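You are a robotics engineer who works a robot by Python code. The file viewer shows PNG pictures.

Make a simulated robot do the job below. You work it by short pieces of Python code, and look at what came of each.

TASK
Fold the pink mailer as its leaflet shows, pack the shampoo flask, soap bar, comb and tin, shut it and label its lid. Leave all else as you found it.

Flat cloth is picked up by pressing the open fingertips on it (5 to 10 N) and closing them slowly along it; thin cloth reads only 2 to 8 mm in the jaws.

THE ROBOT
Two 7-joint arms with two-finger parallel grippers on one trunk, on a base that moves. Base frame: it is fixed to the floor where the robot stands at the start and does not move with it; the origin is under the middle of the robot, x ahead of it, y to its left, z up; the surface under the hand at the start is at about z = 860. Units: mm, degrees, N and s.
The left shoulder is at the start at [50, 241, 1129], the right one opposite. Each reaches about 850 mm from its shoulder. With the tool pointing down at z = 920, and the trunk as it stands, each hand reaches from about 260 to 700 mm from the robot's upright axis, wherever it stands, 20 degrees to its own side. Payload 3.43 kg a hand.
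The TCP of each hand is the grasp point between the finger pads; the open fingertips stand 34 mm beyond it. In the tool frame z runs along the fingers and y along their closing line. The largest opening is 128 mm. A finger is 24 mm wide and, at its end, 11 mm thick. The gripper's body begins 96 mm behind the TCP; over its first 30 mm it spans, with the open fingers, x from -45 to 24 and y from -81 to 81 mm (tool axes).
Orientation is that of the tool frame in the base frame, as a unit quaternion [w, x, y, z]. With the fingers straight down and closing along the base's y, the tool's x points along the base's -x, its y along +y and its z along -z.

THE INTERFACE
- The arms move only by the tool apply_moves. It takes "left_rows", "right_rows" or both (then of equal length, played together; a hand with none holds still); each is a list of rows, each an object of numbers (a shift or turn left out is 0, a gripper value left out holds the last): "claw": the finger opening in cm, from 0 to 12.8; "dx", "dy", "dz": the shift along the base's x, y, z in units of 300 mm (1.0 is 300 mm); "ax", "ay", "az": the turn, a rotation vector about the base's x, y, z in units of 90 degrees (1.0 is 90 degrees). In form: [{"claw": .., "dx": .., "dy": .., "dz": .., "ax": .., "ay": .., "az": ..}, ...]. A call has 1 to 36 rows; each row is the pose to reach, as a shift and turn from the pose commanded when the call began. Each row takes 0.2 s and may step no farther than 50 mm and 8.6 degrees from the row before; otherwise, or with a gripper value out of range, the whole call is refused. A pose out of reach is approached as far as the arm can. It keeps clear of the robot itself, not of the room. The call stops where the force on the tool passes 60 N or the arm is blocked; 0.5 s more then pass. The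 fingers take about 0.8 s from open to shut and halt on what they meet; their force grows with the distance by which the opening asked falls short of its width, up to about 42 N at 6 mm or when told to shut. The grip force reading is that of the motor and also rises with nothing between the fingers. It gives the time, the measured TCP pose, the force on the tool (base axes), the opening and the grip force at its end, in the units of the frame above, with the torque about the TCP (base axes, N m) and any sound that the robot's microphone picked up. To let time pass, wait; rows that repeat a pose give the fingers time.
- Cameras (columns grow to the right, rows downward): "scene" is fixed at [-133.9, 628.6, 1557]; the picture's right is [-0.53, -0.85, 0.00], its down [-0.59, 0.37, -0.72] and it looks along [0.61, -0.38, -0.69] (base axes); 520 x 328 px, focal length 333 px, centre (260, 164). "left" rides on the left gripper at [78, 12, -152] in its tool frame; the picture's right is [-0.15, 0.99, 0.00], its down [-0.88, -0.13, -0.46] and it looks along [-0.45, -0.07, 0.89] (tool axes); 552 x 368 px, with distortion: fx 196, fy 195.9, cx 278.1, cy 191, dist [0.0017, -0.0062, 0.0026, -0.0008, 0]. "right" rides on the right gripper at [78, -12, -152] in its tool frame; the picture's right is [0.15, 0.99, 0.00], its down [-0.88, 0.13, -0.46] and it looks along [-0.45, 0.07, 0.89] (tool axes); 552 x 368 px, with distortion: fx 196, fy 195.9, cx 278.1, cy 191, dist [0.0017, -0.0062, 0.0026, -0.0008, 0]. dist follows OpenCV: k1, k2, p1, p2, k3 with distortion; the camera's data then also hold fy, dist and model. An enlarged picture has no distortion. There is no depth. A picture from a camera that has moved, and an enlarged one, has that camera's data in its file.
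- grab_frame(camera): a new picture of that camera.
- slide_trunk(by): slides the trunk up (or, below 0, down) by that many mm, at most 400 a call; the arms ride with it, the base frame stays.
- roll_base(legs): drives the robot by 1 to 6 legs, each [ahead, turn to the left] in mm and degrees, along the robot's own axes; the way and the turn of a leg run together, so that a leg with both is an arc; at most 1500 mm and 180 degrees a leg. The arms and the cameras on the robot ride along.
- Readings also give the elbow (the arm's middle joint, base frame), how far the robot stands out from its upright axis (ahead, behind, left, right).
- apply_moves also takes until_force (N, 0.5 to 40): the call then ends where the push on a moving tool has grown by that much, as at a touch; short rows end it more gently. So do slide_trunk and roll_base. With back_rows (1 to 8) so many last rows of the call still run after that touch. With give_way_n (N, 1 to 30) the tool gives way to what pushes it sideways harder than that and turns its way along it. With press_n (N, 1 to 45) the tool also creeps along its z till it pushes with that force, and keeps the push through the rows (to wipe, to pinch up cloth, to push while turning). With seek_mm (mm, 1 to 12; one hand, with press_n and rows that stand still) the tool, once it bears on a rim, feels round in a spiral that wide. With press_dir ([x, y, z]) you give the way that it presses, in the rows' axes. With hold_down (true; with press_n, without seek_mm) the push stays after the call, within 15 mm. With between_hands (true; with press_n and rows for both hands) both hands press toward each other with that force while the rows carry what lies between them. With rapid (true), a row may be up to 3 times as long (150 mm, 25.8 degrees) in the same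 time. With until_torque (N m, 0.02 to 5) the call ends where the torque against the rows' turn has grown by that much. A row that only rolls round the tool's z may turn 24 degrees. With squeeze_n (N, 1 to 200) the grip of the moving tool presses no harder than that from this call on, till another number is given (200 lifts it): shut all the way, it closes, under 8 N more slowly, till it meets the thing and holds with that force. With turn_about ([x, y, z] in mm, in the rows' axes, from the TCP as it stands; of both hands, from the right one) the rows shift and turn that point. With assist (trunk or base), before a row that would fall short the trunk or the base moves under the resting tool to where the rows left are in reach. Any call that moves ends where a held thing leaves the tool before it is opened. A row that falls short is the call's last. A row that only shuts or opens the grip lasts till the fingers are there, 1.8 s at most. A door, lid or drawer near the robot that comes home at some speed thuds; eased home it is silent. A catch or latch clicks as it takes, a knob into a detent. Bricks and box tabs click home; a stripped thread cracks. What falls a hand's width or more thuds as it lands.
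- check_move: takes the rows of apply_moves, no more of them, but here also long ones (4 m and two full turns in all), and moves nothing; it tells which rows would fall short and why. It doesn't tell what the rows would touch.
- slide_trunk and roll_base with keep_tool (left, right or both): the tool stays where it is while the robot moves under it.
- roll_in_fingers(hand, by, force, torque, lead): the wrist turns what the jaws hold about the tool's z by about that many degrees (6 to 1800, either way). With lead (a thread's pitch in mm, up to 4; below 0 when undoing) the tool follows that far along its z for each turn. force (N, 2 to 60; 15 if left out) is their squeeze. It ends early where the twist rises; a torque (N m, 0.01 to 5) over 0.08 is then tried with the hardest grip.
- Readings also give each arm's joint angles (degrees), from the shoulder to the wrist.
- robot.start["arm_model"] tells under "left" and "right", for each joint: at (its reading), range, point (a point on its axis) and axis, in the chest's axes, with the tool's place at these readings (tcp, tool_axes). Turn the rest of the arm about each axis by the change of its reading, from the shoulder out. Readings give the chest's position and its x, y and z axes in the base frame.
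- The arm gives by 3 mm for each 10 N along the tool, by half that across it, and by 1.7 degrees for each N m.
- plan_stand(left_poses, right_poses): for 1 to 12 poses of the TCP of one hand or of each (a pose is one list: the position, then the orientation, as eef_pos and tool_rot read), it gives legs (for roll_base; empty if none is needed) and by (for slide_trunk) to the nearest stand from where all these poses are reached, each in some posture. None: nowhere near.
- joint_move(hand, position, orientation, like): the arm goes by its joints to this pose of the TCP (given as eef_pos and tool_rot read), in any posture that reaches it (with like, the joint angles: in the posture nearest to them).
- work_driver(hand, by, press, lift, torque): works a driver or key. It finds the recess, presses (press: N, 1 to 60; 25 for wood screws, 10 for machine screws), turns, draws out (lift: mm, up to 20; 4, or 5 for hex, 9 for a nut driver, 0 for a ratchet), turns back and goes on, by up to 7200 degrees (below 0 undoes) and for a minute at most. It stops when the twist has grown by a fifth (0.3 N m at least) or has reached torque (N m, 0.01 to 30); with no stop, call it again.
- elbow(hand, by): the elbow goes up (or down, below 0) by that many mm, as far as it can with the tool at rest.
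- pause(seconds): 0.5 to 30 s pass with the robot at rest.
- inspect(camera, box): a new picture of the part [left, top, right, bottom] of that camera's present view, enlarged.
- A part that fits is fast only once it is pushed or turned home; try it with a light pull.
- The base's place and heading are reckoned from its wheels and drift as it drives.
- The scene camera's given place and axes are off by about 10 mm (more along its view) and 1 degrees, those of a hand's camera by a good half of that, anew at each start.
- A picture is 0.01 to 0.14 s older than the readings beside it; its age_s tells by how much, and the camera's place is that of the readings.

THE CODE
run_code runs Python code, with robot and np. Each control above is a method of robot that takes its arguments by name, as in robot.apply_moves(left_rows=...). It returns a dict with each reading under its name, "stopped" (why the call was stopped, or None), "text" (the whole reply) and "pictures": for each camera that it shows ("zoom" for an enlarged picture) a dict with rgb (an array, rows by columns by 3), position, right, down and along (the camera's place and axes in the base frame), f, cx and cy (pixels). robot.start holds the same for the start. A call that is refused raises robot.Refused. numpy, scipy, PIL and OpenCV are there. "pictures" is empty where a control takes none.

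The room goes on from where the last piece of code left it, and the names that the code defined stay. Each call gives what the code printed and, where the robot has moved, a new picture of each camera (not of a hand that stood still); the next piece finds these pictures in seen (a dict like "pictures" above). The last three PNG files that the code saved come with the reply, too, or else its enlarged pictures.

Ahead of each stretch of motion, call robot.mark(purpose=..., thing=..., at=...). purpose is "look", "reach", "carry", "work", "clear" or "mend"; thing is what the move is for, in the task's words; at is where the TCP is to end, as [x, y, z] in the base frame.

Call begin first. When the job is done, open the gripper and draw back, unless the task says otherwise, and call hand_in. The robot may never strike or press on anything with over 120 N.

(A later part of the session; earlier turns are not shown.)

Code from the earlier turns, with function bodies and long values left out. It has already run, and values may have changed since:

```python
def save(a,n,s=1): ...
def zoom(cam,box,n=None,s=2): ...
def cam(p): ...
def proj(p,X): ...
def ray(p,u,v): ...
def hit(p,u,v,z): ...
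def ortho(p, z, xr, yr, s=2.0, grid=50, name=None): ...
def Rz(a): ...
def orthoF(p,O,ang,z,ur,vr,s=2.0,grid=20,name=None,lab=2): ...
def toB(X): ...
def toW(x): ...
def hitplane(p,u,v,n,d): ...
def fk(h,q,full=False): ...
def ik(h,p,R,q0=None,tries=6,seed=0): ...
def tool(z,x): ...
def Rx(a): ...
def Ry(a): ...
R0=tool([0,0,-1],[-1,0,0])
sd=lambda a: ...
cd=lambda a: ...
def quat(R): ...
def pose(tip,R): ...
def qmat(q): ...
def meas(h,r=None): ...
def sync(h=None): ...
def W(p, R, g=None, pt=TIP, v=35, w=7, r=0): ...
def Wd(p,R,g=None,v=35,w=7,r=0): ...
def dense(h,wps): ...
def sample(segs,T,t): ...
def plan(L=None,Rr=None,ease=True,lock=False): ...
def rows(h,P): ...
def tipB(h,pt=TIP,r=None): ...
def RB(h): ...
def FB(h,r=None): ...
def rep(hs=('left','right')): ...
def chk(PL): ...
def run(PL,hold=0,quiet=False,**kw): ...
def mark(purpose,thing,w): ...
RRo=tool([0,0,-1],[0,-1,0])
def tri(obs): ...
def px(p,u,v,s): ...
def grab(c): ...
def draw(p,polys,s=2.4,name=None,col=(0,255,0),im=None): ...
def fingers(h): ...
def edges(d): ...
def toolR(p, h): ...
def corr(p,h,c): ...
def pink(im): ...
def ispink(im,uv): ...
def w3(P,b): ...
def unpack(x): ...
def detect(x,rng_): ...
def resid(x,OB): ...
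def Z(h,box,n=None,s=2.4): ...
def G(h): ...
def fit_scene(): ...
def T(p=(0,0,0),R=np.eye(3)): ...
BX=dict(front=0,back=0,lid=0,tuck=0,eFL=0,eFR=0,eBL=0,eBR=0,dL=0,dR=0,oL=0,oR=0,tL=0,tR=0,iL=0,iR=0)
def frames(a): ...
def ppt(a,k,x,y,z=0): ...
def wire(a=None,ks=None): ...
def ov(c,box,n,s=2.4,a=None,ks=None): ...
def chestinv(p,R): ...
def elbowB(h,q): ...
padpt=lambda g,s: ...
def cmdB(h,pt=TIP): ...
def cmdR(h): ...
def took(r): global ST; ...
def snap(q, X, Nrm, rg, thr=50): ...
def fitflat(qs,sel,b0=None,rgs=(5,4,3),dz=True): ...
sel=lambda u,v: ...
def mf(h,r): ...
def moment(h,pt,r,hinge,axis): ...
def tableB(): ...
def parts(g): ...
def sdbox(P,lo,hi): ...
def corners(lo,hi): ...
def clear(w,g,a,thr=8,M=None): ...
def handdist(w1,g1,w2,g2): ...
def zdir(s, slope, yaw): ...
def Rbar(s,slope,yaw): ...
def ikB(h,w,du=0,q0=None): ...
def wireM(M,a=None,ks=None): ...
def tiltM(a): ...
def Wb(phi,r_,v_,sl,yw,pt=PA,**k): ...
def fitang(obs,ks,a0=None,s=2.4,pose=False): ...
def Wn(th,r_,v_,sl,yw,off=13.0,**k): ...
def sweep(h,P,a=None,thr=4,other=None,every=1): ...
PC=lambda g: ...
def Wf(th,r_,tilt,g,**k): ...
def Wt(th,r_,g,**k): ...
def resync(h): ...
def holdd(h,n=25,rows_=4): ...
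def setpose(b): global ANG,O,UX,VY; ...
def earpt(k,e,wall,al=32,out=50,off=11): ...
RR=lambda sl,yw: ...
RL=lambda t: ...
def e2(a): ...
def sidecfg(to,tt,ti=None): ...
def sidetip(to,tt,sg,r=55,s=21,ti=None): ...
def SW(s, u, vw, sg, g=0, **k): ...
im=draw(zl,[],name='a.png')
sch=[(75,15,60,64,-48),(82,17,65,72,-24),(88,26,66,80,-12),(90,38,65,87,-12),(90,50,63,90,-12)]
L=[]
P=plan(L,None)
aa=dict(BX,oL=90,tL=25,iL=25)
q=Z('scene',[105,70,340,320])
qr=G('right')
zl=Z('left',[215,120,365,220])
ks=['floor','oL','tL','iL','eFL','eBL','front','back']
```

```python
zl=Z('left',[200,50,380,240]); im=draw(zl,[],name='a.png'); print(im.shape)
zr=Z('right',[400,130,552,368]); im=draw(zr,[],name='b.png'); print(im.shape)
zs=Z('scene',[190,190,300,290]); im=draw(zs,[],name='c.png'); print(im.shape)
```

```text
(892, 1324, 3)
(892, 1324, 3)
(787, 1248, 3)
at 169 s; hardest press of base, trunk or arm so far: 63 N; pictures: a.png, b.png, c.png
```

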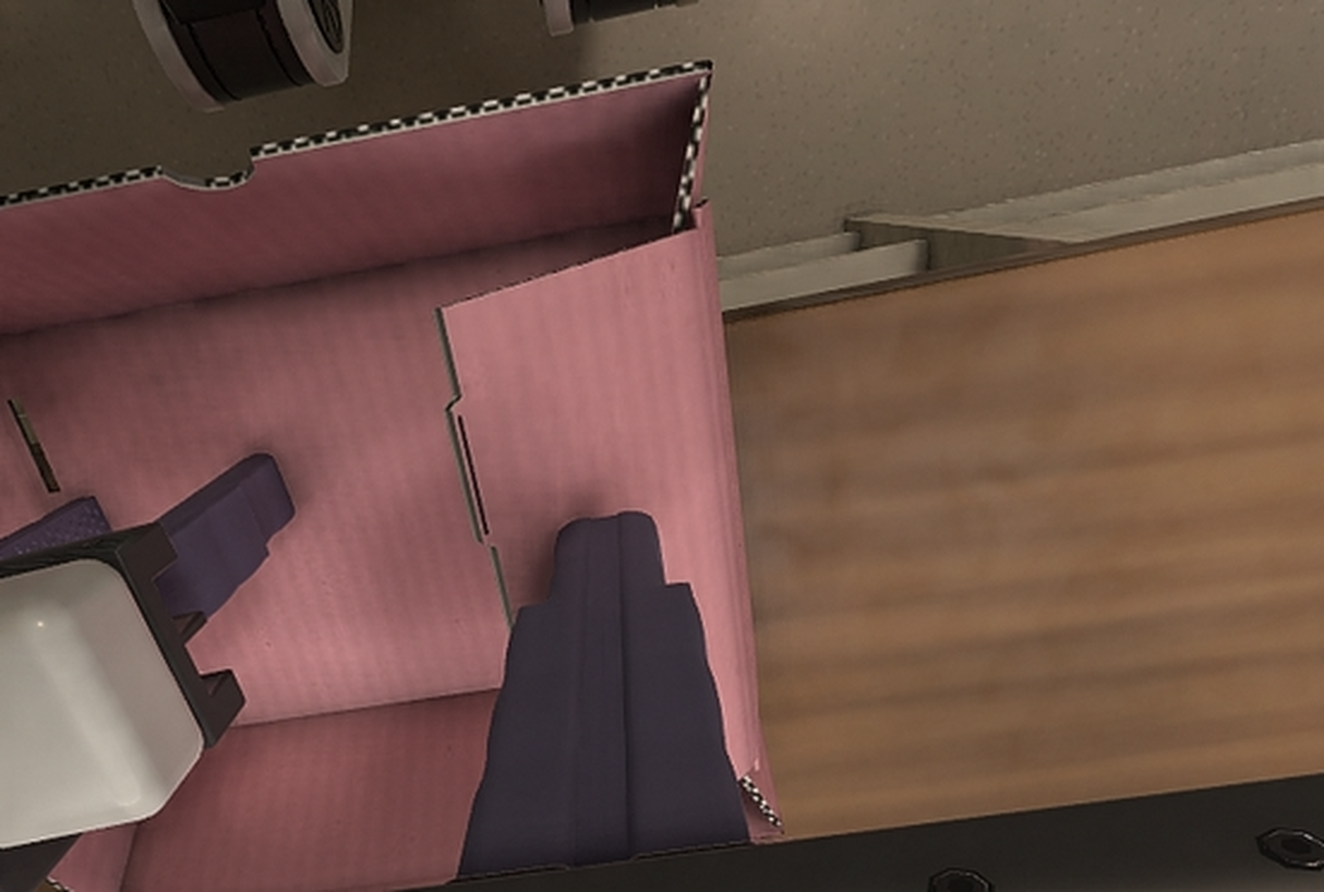

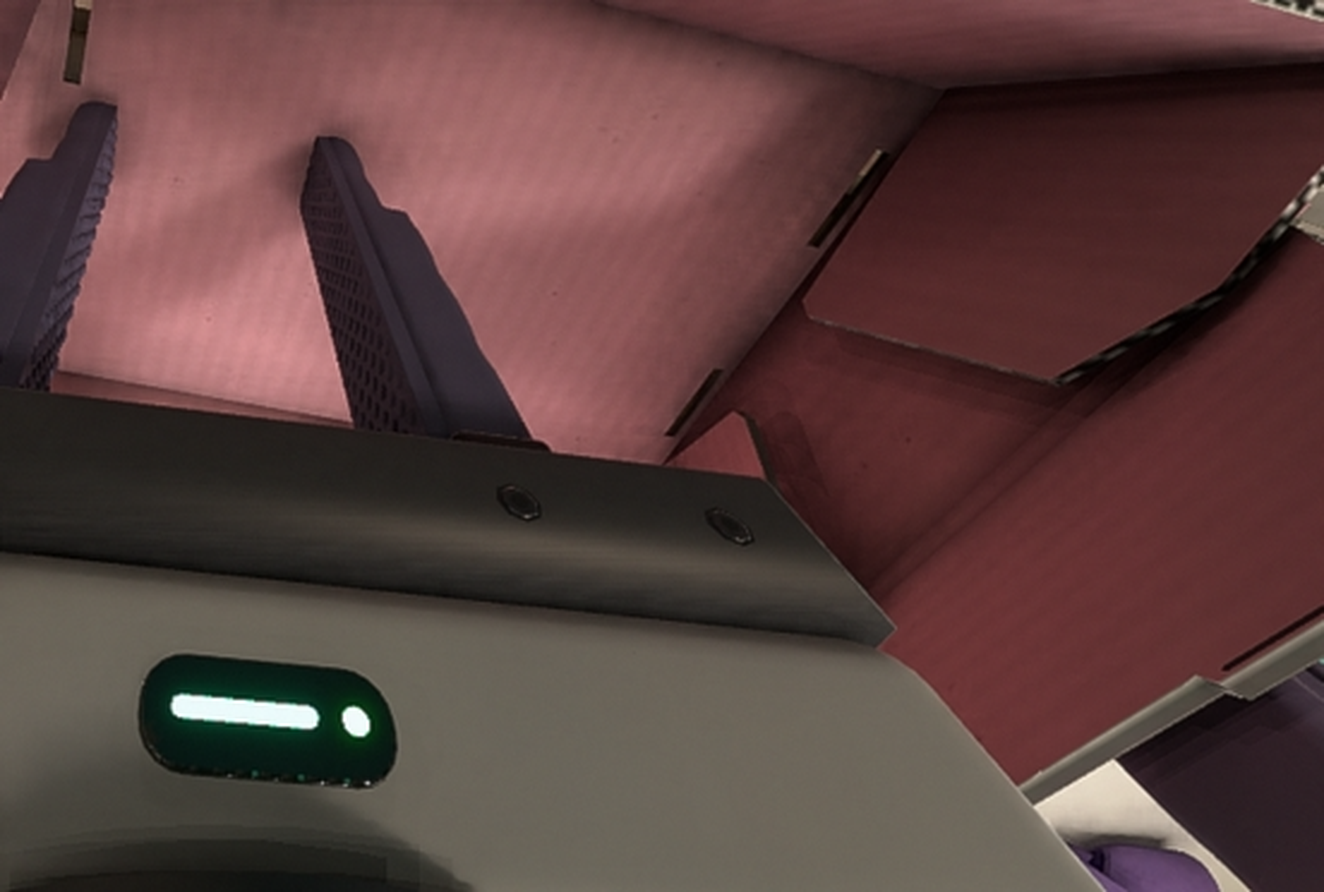

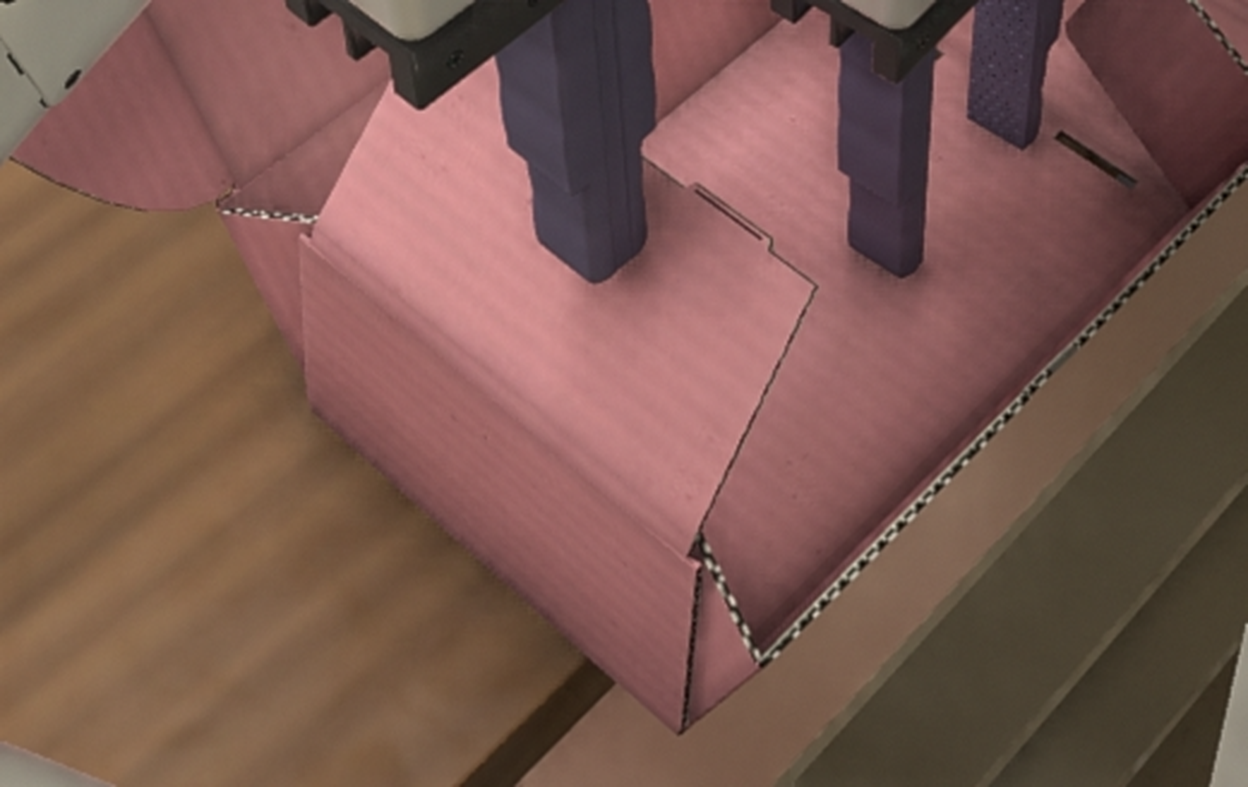

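```python
ob=[(zl,702,203,'oL',-80,78),(zl,440,308,'iL',-73,76.1),(zl,708,66,'front',-77.2,119.3),(zl,694,229,'iL',-75.7,0),
    (zs,684,733,'oL',-80,0),(zs,697,563,'oL',-80,78),(zs,816,286,'iL',-73,76.1),(zs,303,237,'oL',80,78),(zs,762,662,'front',-77.2,119.3),(zs,221,208,'back',77,119.3),
    (zr,1060,381,'eFL',-59,74.7),(zr,808,316,'eFL',-7,74.7),(zr,738,411,'eBL',3,72.5),(zr,941,88,'floor',-78.2,118.5)]
a=fitang(ob,['oL','tL','iL','front','back','eFL','eBL'],dict(aa,oL=96,tL=20,iL=20,eFL=105,eBL=105),pose=True)
```

```text
{'oL': 96.8, 'tL': 14.1, 'iL': 22.2, 'front': 67.7, 'back': 62.8, 'eFL': 107.6, 'eBL': 108.8} [-2.4 -0.6 -0.4] [2.1 0.5 0.5 1.  1.  1.9 0.8 0.5 1.  1.8 1.6 2.4 0.8 3.3]
at 169 s; hardest press of base, trunk or arm so far: 63 N; pictures: none, as the robot has not moved
```

```python
BX.update({k:a[k] for k in ['oL','tL','iL','front','back','eFL','eBL']})
sch=[(93,50,58),(89,66,58),(86,81,58),(84,95,58)]
L=[]
for to,be,r_ in sch:
    vw=sidetip(to,be/2,90,r=r_); L.append(SW(1,-12,vw,90,v=9,w=5)); print(to,be,vw.round(1),handdist(L[-1],0,dict(zip('pR',meas('right'))),56))
P=plan(L,None); chk(P)
mark('work','left inner wall of the pink mailer: roll it over the ears',L[-1])
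r=run(P,hold=2); rep(('right',)); print(mf('left',r))
aa=dict(BX,oL=84,tL=47,iL=48,front=78,back=78,eFL=90,eBL=90)
q=Z('scene',[105,70,340,320]); zl=Z('left',[200,50,380,240]); zr=Z('right',[400,130,552,368]); zs=Z('scene',[190,190,300,290])
draw(zl,[],name='a.png'); draw(zr,[],name='b.png'); draw(zs,wire(aa,ks),name='c.png')
```

```text
93 50 [ 80.7 119.7] 26
89 66 [ 79.3 109.3] 25
86 81 [78.9 97.4] 24
84 95 [79.6 84.8] 25
6 rows: every row is in reach
t 170.7
 left: tip [-12.7  74.   94.8] z [ 0.01 -0.02 -1.  ] F [ 0.1 -7.1 17.9] T [-0.4   0.04  0.03] gap 0.0 gf 32.3 err [-1.  -4.8 10. ] q [98, 30, -81, 115, 102, -98, 86]
 right: tip [-11.2 -73.    2.9] z [ 0.01  0.   -1.  ] F [ 0.1  0.4 29.5] T [-0.28  0.2   0.17] gap 56.1 gf 0.0 err [-0.  -0.3  8.3] q [84, 28, -83, 117, 86, -96, 85]
[ 0.13 -6.2  18.3 ]
at 171 s; hardest press of base, trunk or arm so far: 63 N; pictures: scene, left, a.png, b.png, c.png
```

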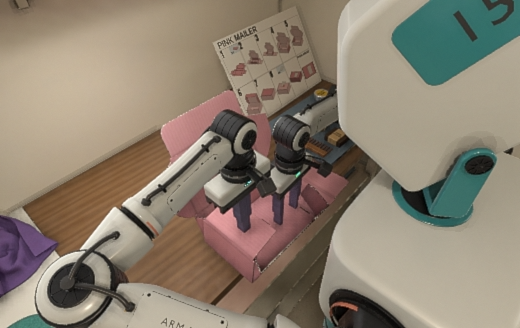

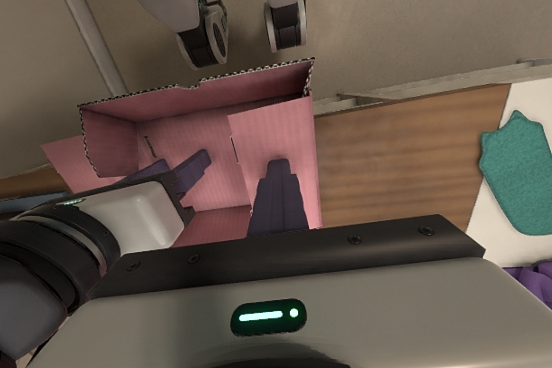

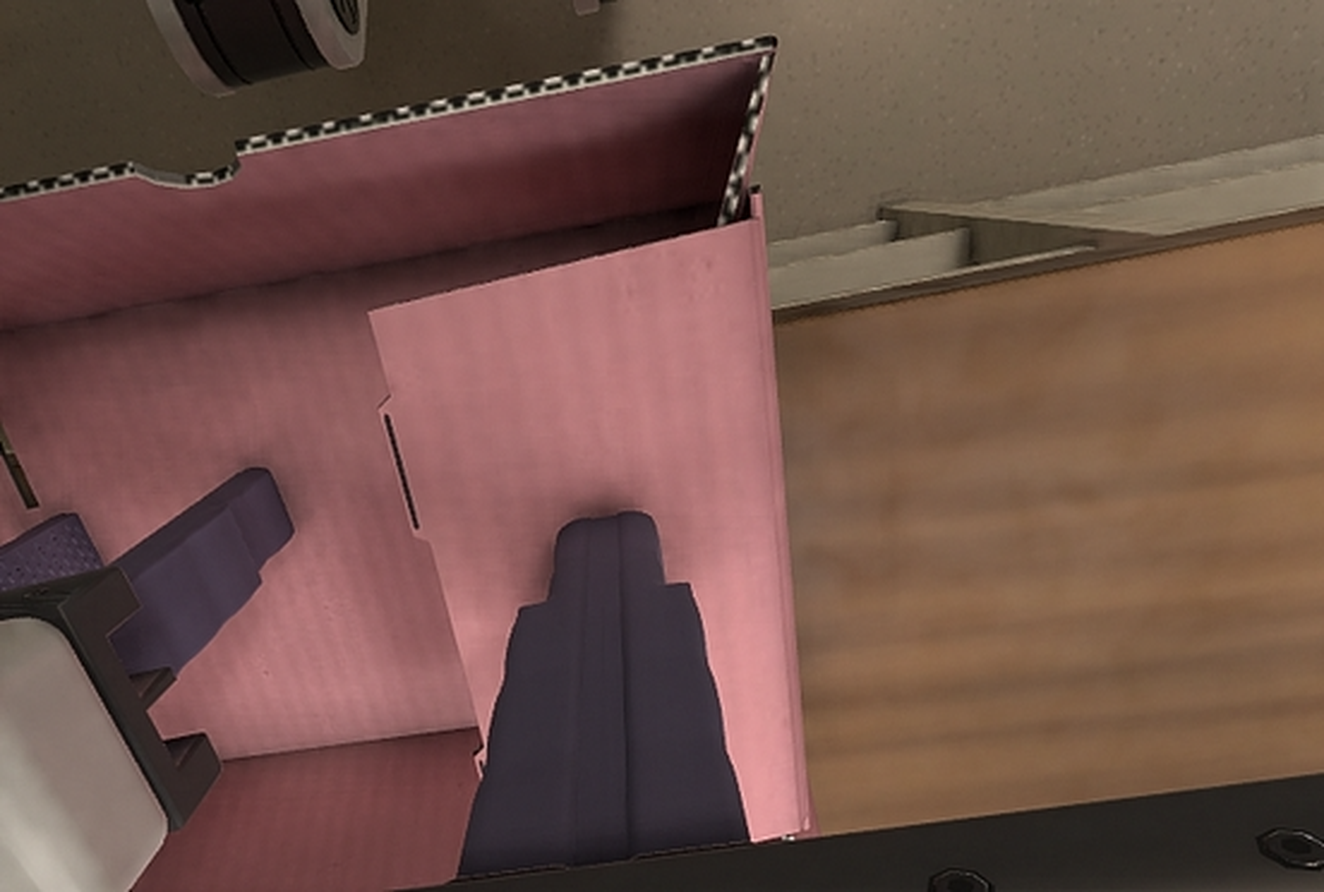

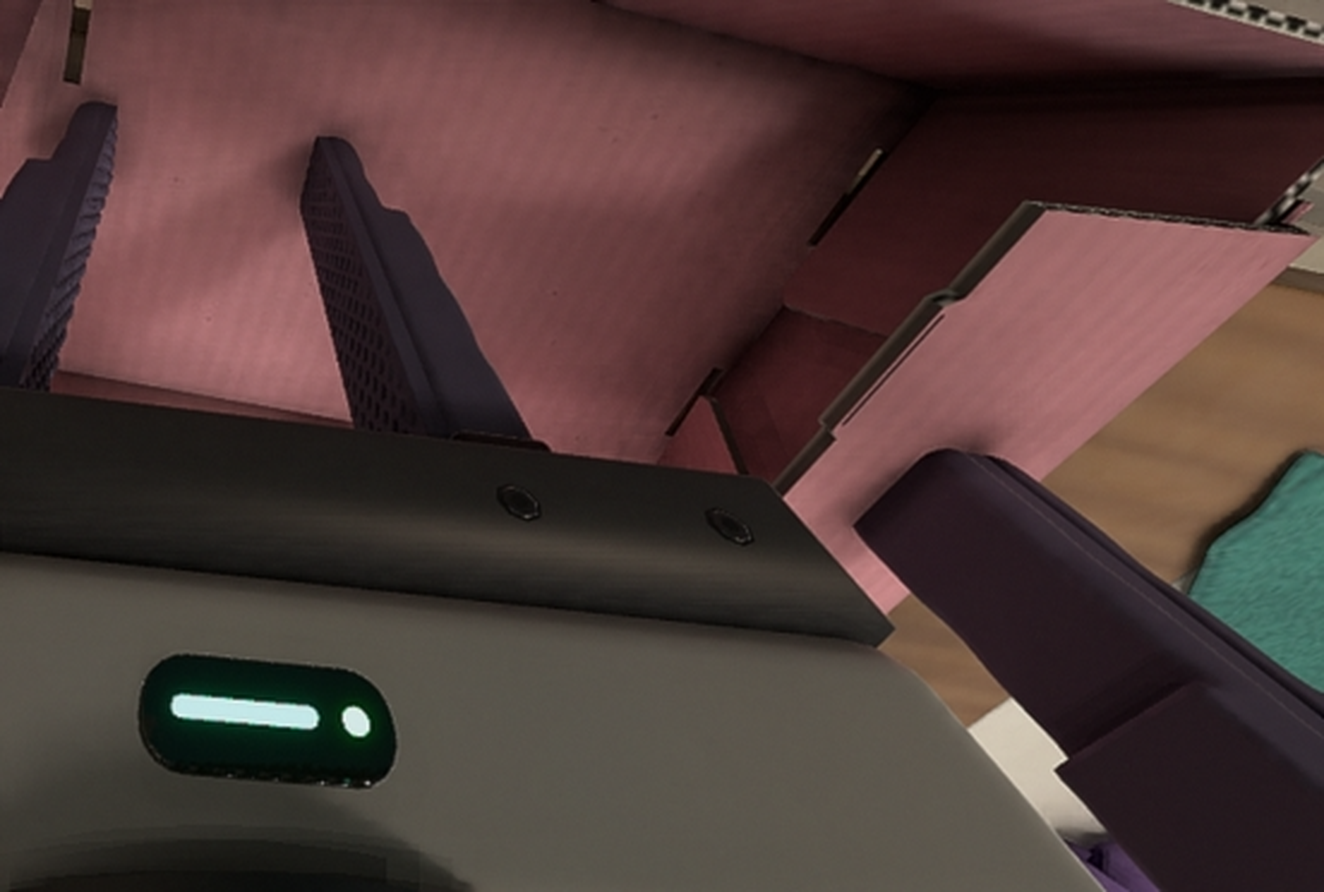

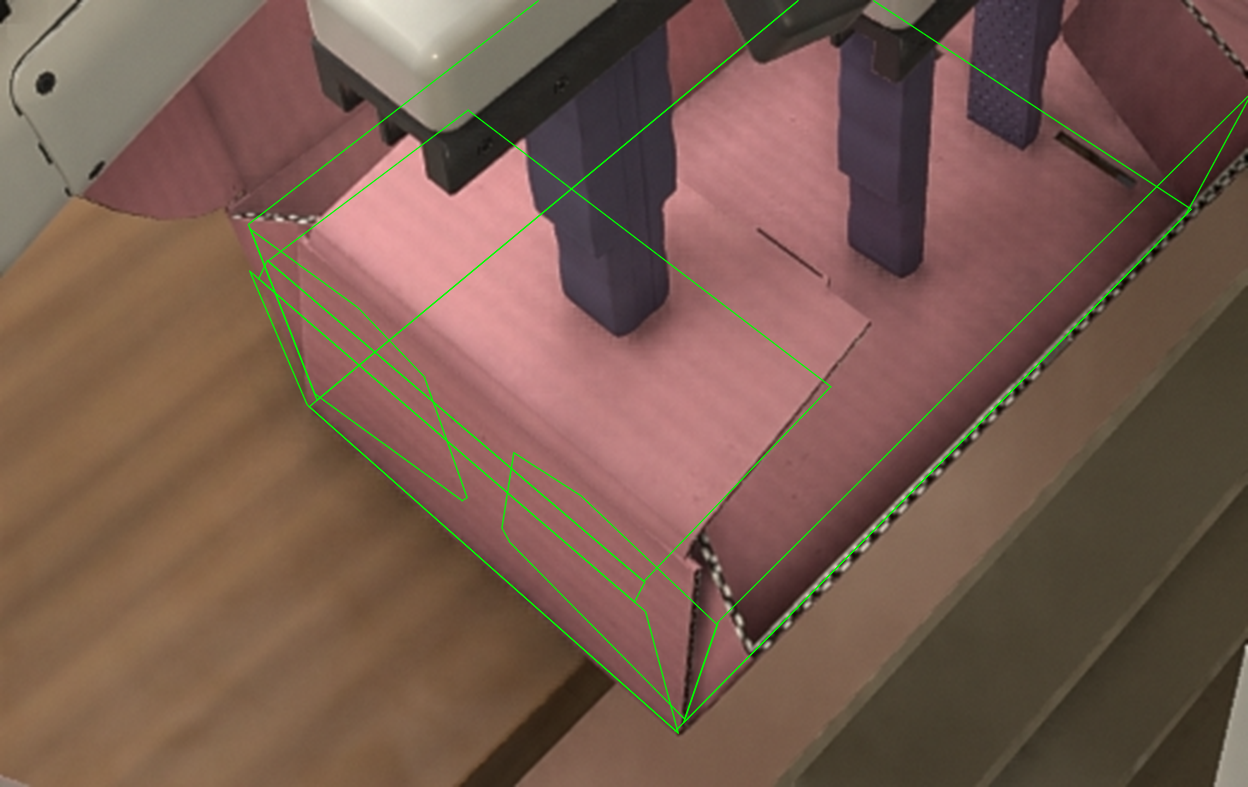

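```python
ob=[(zl,757,189,'oL',-80,78),(zl,369,312,'iL',-73,76.1),(zl,772,42,'front',-77.2,119.3),(zl,752,220,'iL',-75.7,0),
    (zs,683,734,'oL',-80,0),(zs,696,567,'oL',-80,78),(zs,870,323,'iL',-73,76.1),(zs,301,240,'oL',80,78),(zs,754,654,'front',-77.2,119.3),(zs,235,214,'back',77,119.3),
    (zr,1036,205,'iL',-73,76.1),(zr,786,305,'eFL',-7,74.7),(zr,706,396,'eBL',3,72.5)]
a=fitang(ob,['oL','tL','iL','front','back','eFL','eBL'],dict(BX,oL=96,tL=35,iL=38),pose=True)
H1,H2,ph=sidecfg(a['oL'],a['tL'],a['iL']); tb=tipB('left'); print(H1,H2,ph,(np.array([tb[1]-11,tb[2]])-H2)@e2(ph),(np.array([tb[1]-11,tb[2]])-H2)@e2(ph+90))
BX.update({k:a[k] for k in ['oL','tL','iL','front','back','eFL','eBL']})
zz=Z('left',[60,80,200,200]); draw(zz,wire(BX,['eFR','eBR','front','back']),name='a.png')
draw(G('right'),wire(BX,['eFR','eBR','front','back']),name='b.png'); draw(q,wire(),name='c.png')
```

```text
{'oL': 96.2, 'tL': 15.4, 'iL': 56.3, 'front': 70.1, 'back': 67.5, 'eFL': 112.1, 'eBL': 114.3} [-1.4 -0.7  0.1] [1.6 0.4 0.9 0.8 0.2 0.7 0.5 1.  0.3 3.1 2.1 0.9 1.9]
[114.08081937  78.34429313] [111.80122359  84.11000585] 167.85316969326223 49.966497382764224 -0.18964715027933607
at 171 s; hardest press of base, trunk or arm so far: 63 N; pictures: a.png, b.png, c.png
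```

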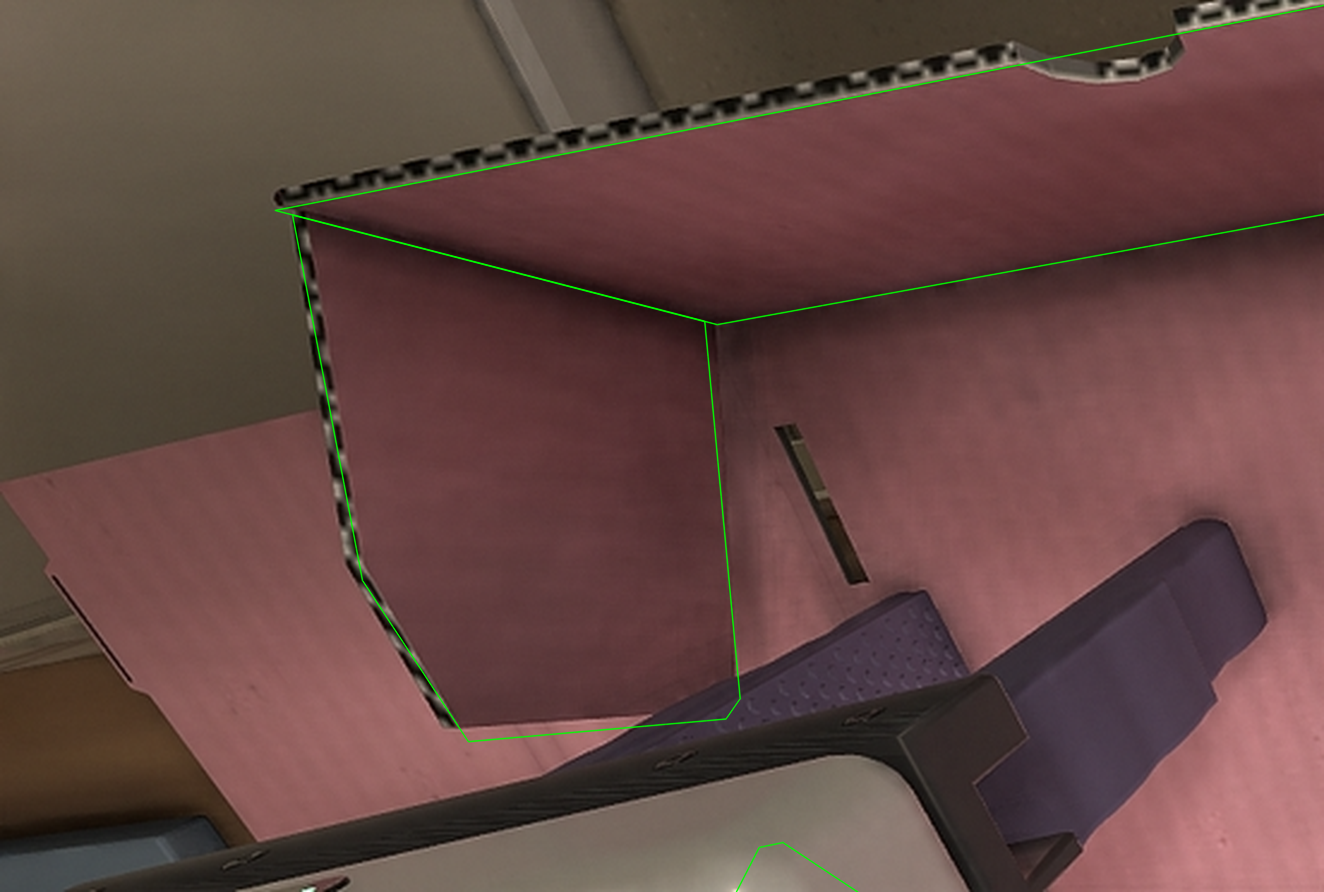

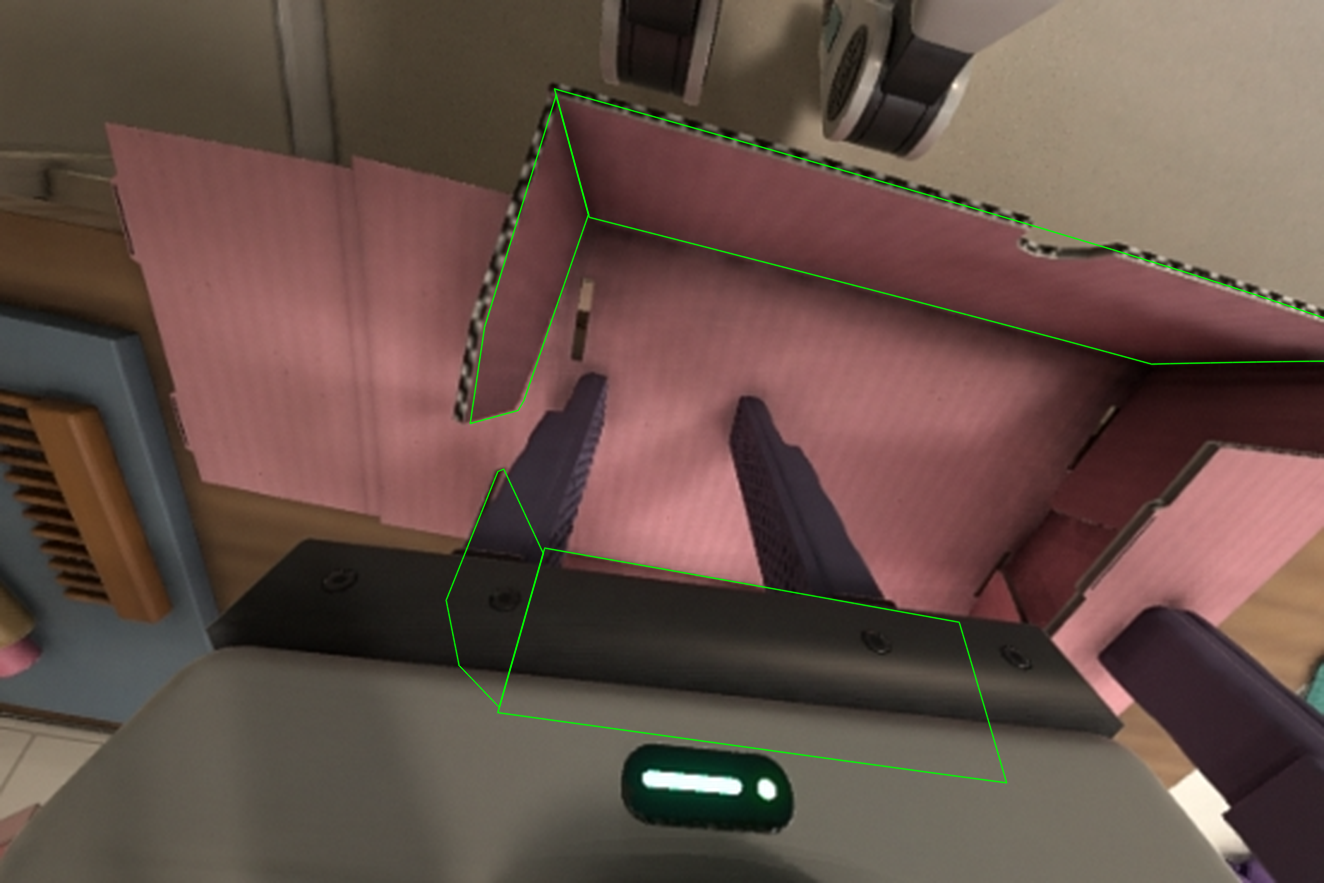

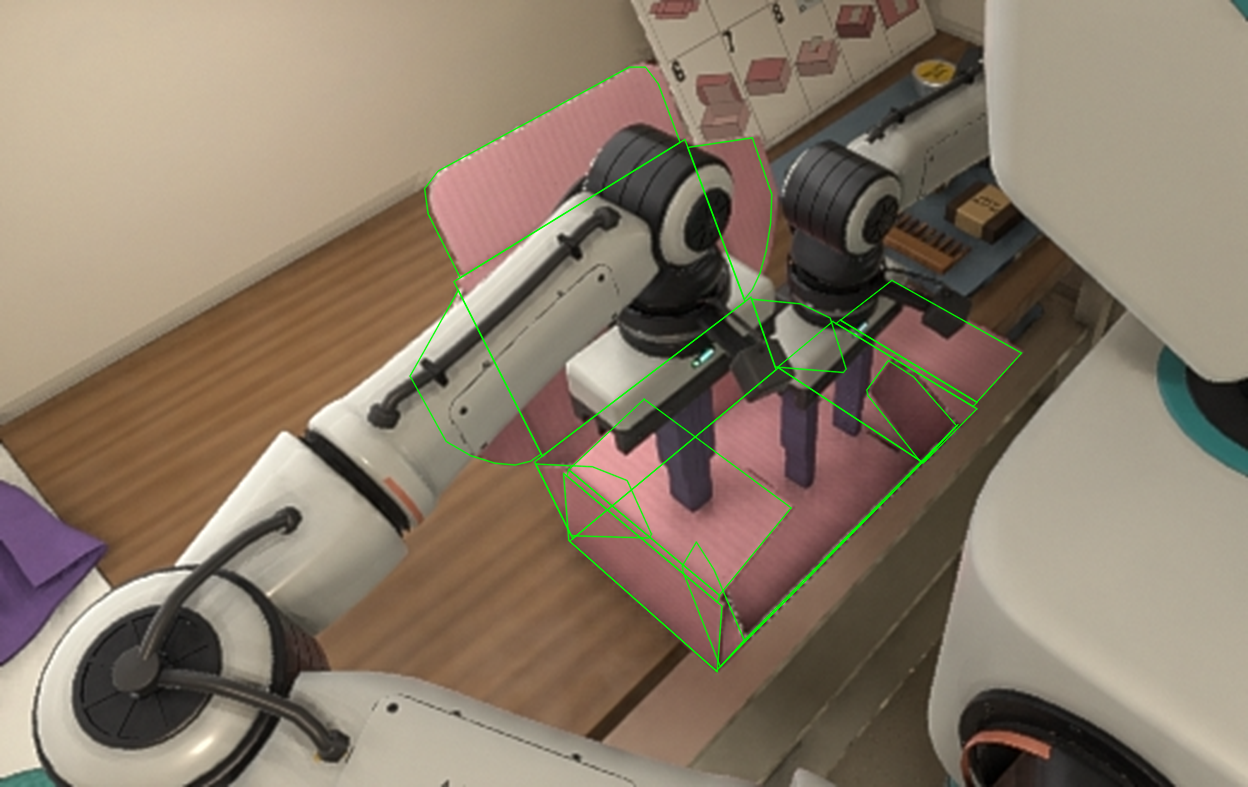

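```python
vw=sidetip(83,15,90,r=51,ti=50); print(vw)
L=[SW(1,-12,(78,101),90,v=9,r=.5),SW(1,-12,vw,90,v=9)]
mark('mend','left inner wall of the pink mailer: ease it off the ears',L[-1])
r=run(plan(L,None),hold=2); print(mf('left',r))
aa=dict(BX,oL=83,tL=15,iL=50,eFL=83,eBL=83)
zl=Z('left',[200,50,380,240]); zs=Z('scene',[190,190,300,290]); qr=G('right')
draw(zl,wire(aa,ks),name='a.png'); draw(qr,wire(aa,ks),name='b.png'); draw(zs,wire(aa,ks),name='c.png')
Rr=[W((-11,-74,35),Rz(3)@R0,56,v=18,r=.6),W((-8,-84,88),Rz(20)@R0,60,v=25,w=8,r=1),W((-2,-118,108),Rz(65)@R0,76,v=25,w=8,r=1),W((1.5,-129,93),RRo,84,v=15,w=8)]
P=plan(None,Rr); chk(P); sweep('right',P['right'],aa,thr=6,other='left'); print([ikB('right',w) for w in Rr])
```

```text
[ 99.31641807 112.06258281]
t 173.0
 left: tip [-13.9 100.2 114.9] z [-0. -0. -1.] F [-2.3  0.4  2. ] T [-0.03  0.07 -0.01] gap 0.0 gf 32.5 err [-1.9  1.   2.8] q [100, 33, -79, 115, 105, -101, 83]
[-0.46  0.33  1.4 ]
15 rows: every row is in reach
  row 0 [-11. -73.   3.] f+/floor:1 f-/floor:1 f+/table:3 f-/table:3 47
  row 3 [-10. -79.  61.]  28
  row 4 [ -8. -83.  80.]  29
[(0.0, [105, 28, -99, 116, 101, -82, 84], [-44.0, -371.0, 342.0]), (0.0, [112, 30, -97, 114, 109, -86, 64], [-59.0, -380.0, 374.0]), (0.0, [115, 36, -98, 115, 112, -88, 14], [-78.0, -409.0, 380.0]), (0.0, [113, 38, -98, 116, 109, -88, -12], [-80.0, -418.0, 369.0])]
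at 173 s; hardest press of base, trunk or arm so far: 63 N; pictures: scene, left, a.png, b.png, c.png
```

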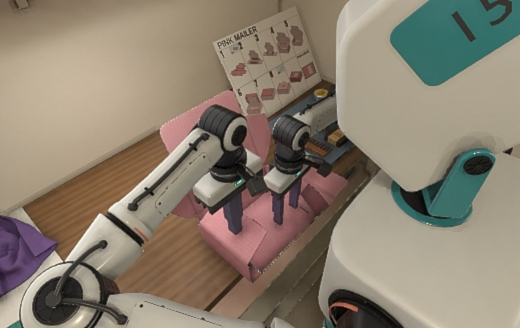

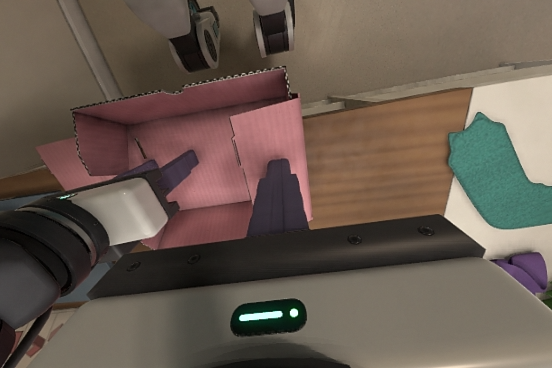

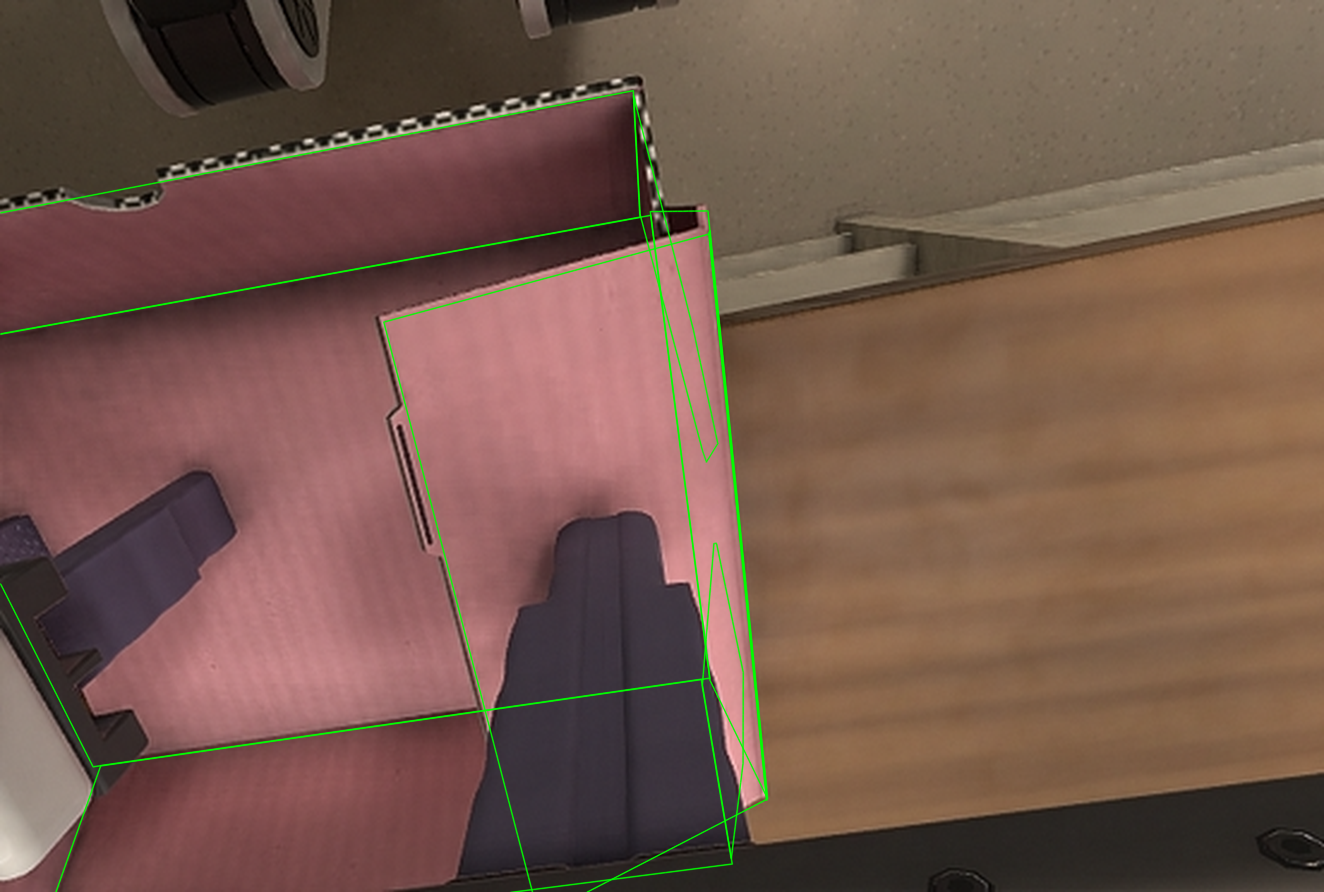

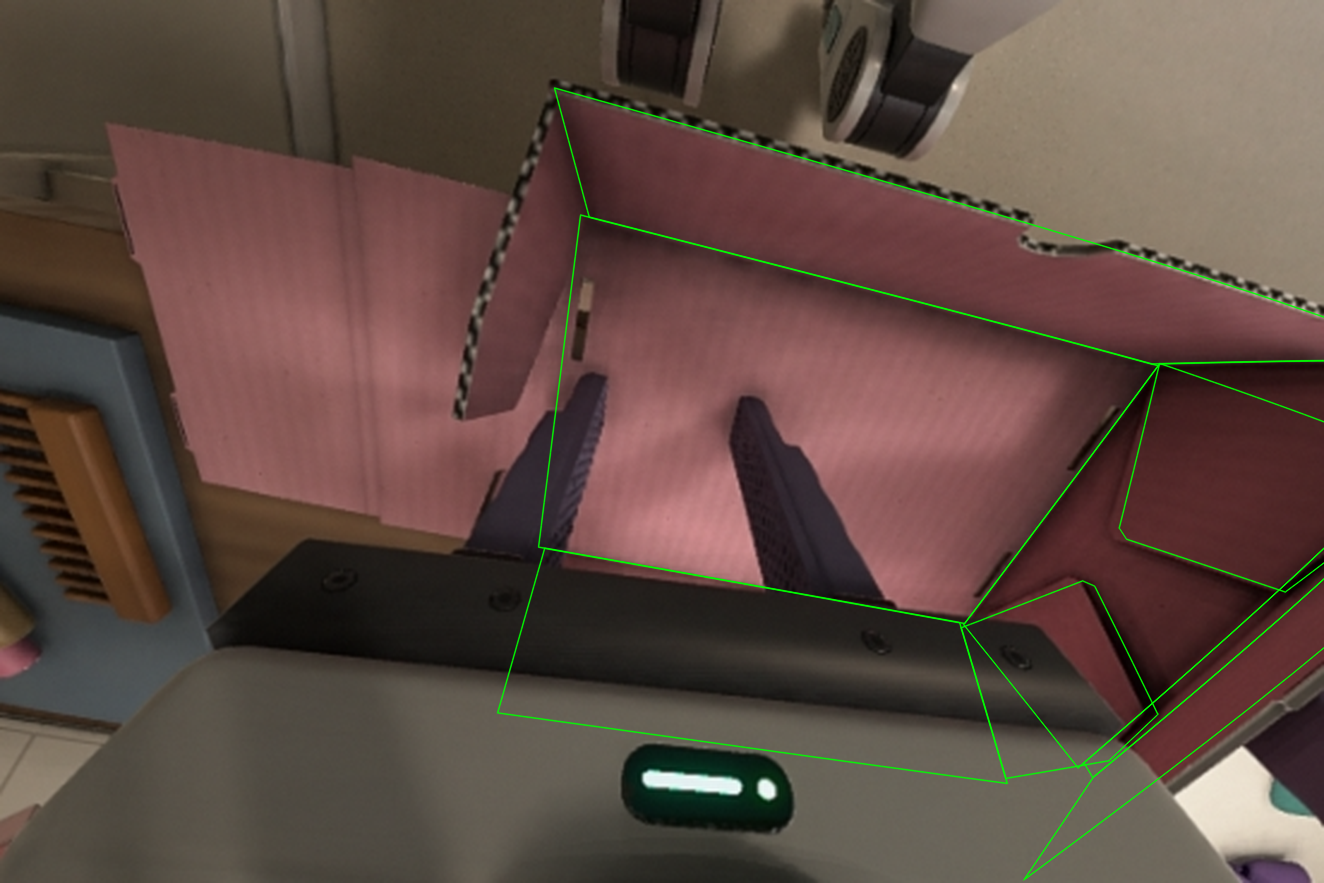

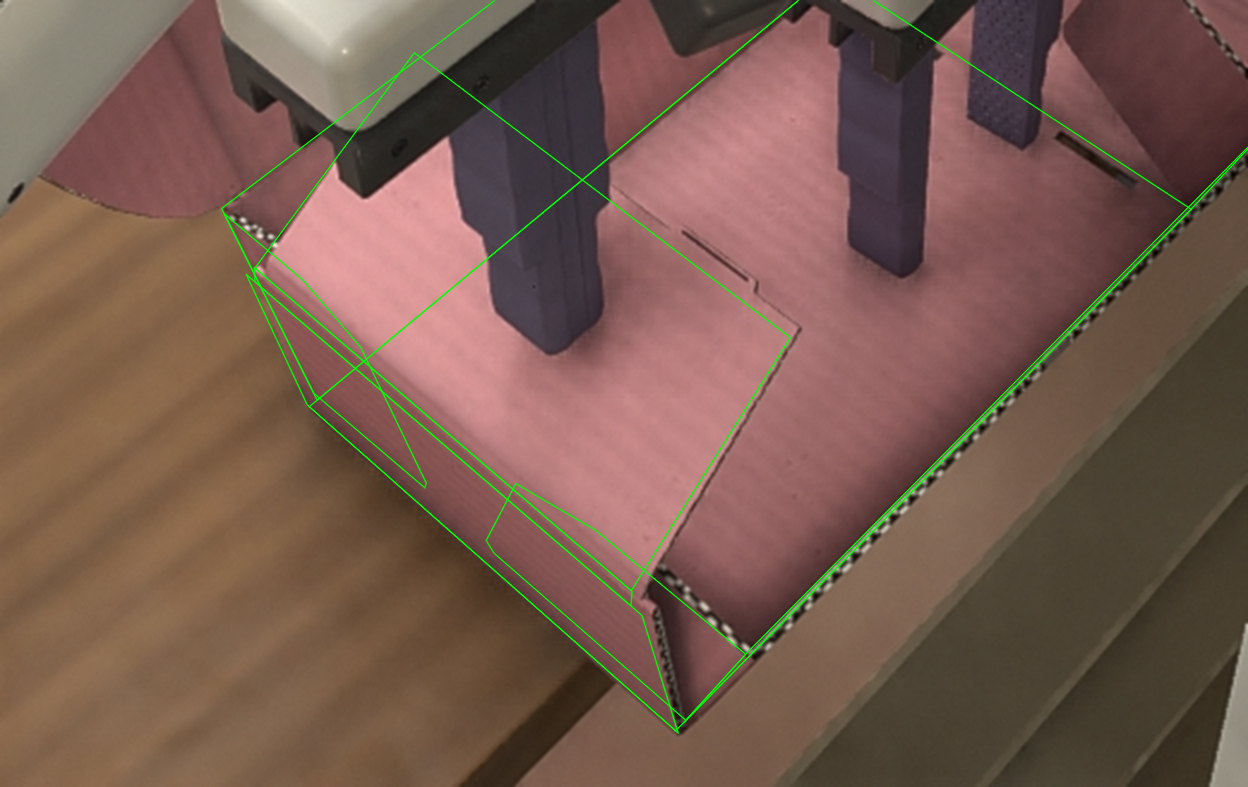

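```python
BX.update(oL=84.5,tL=15,iL=47,eFL=85,eBL=85)
mark('reach','tops of the right ears of the pink mailer',Rr[-1])
r=run(plan(None,Rr)); rep(('left',))
qr=G('right'); zs=Z('scene',[190,140,340,290]); zl=Z('left',[40,50,380,240])
draw(zl,wire(),name='a.png'); draw(qr,wire(),name='b.png'); draw(zs,wire()+fingers('right'),name='c.png')
```

```text
t 177.0
 right: tip [  -0.9 -130.6   87.4] z [-0.    0.01 -1.  ] F [0.6 0.3 0.1] T [ 0.02 -0.03 -0.01] gap 84.0 gf 0.1 err [-2.4 -1.9 -5.6] q [93, 38, -76, 118, 100, -102, -8]
 left: tip [-12.   98.9 113.5] z [-0. -0. -1.] F [ 0.4 -0.5  1.7] T [-0.01 -0.04  0.  ] gap 0.0 gf 33.1 err [ 0.  -0.3  1.4] q [100, 33, -79, 115, 105, -101, 83]
at 177 s; hardest press of base, trunk or arm so far: 63 N; pictures: scene, right, a.png, b.png, c.png
```

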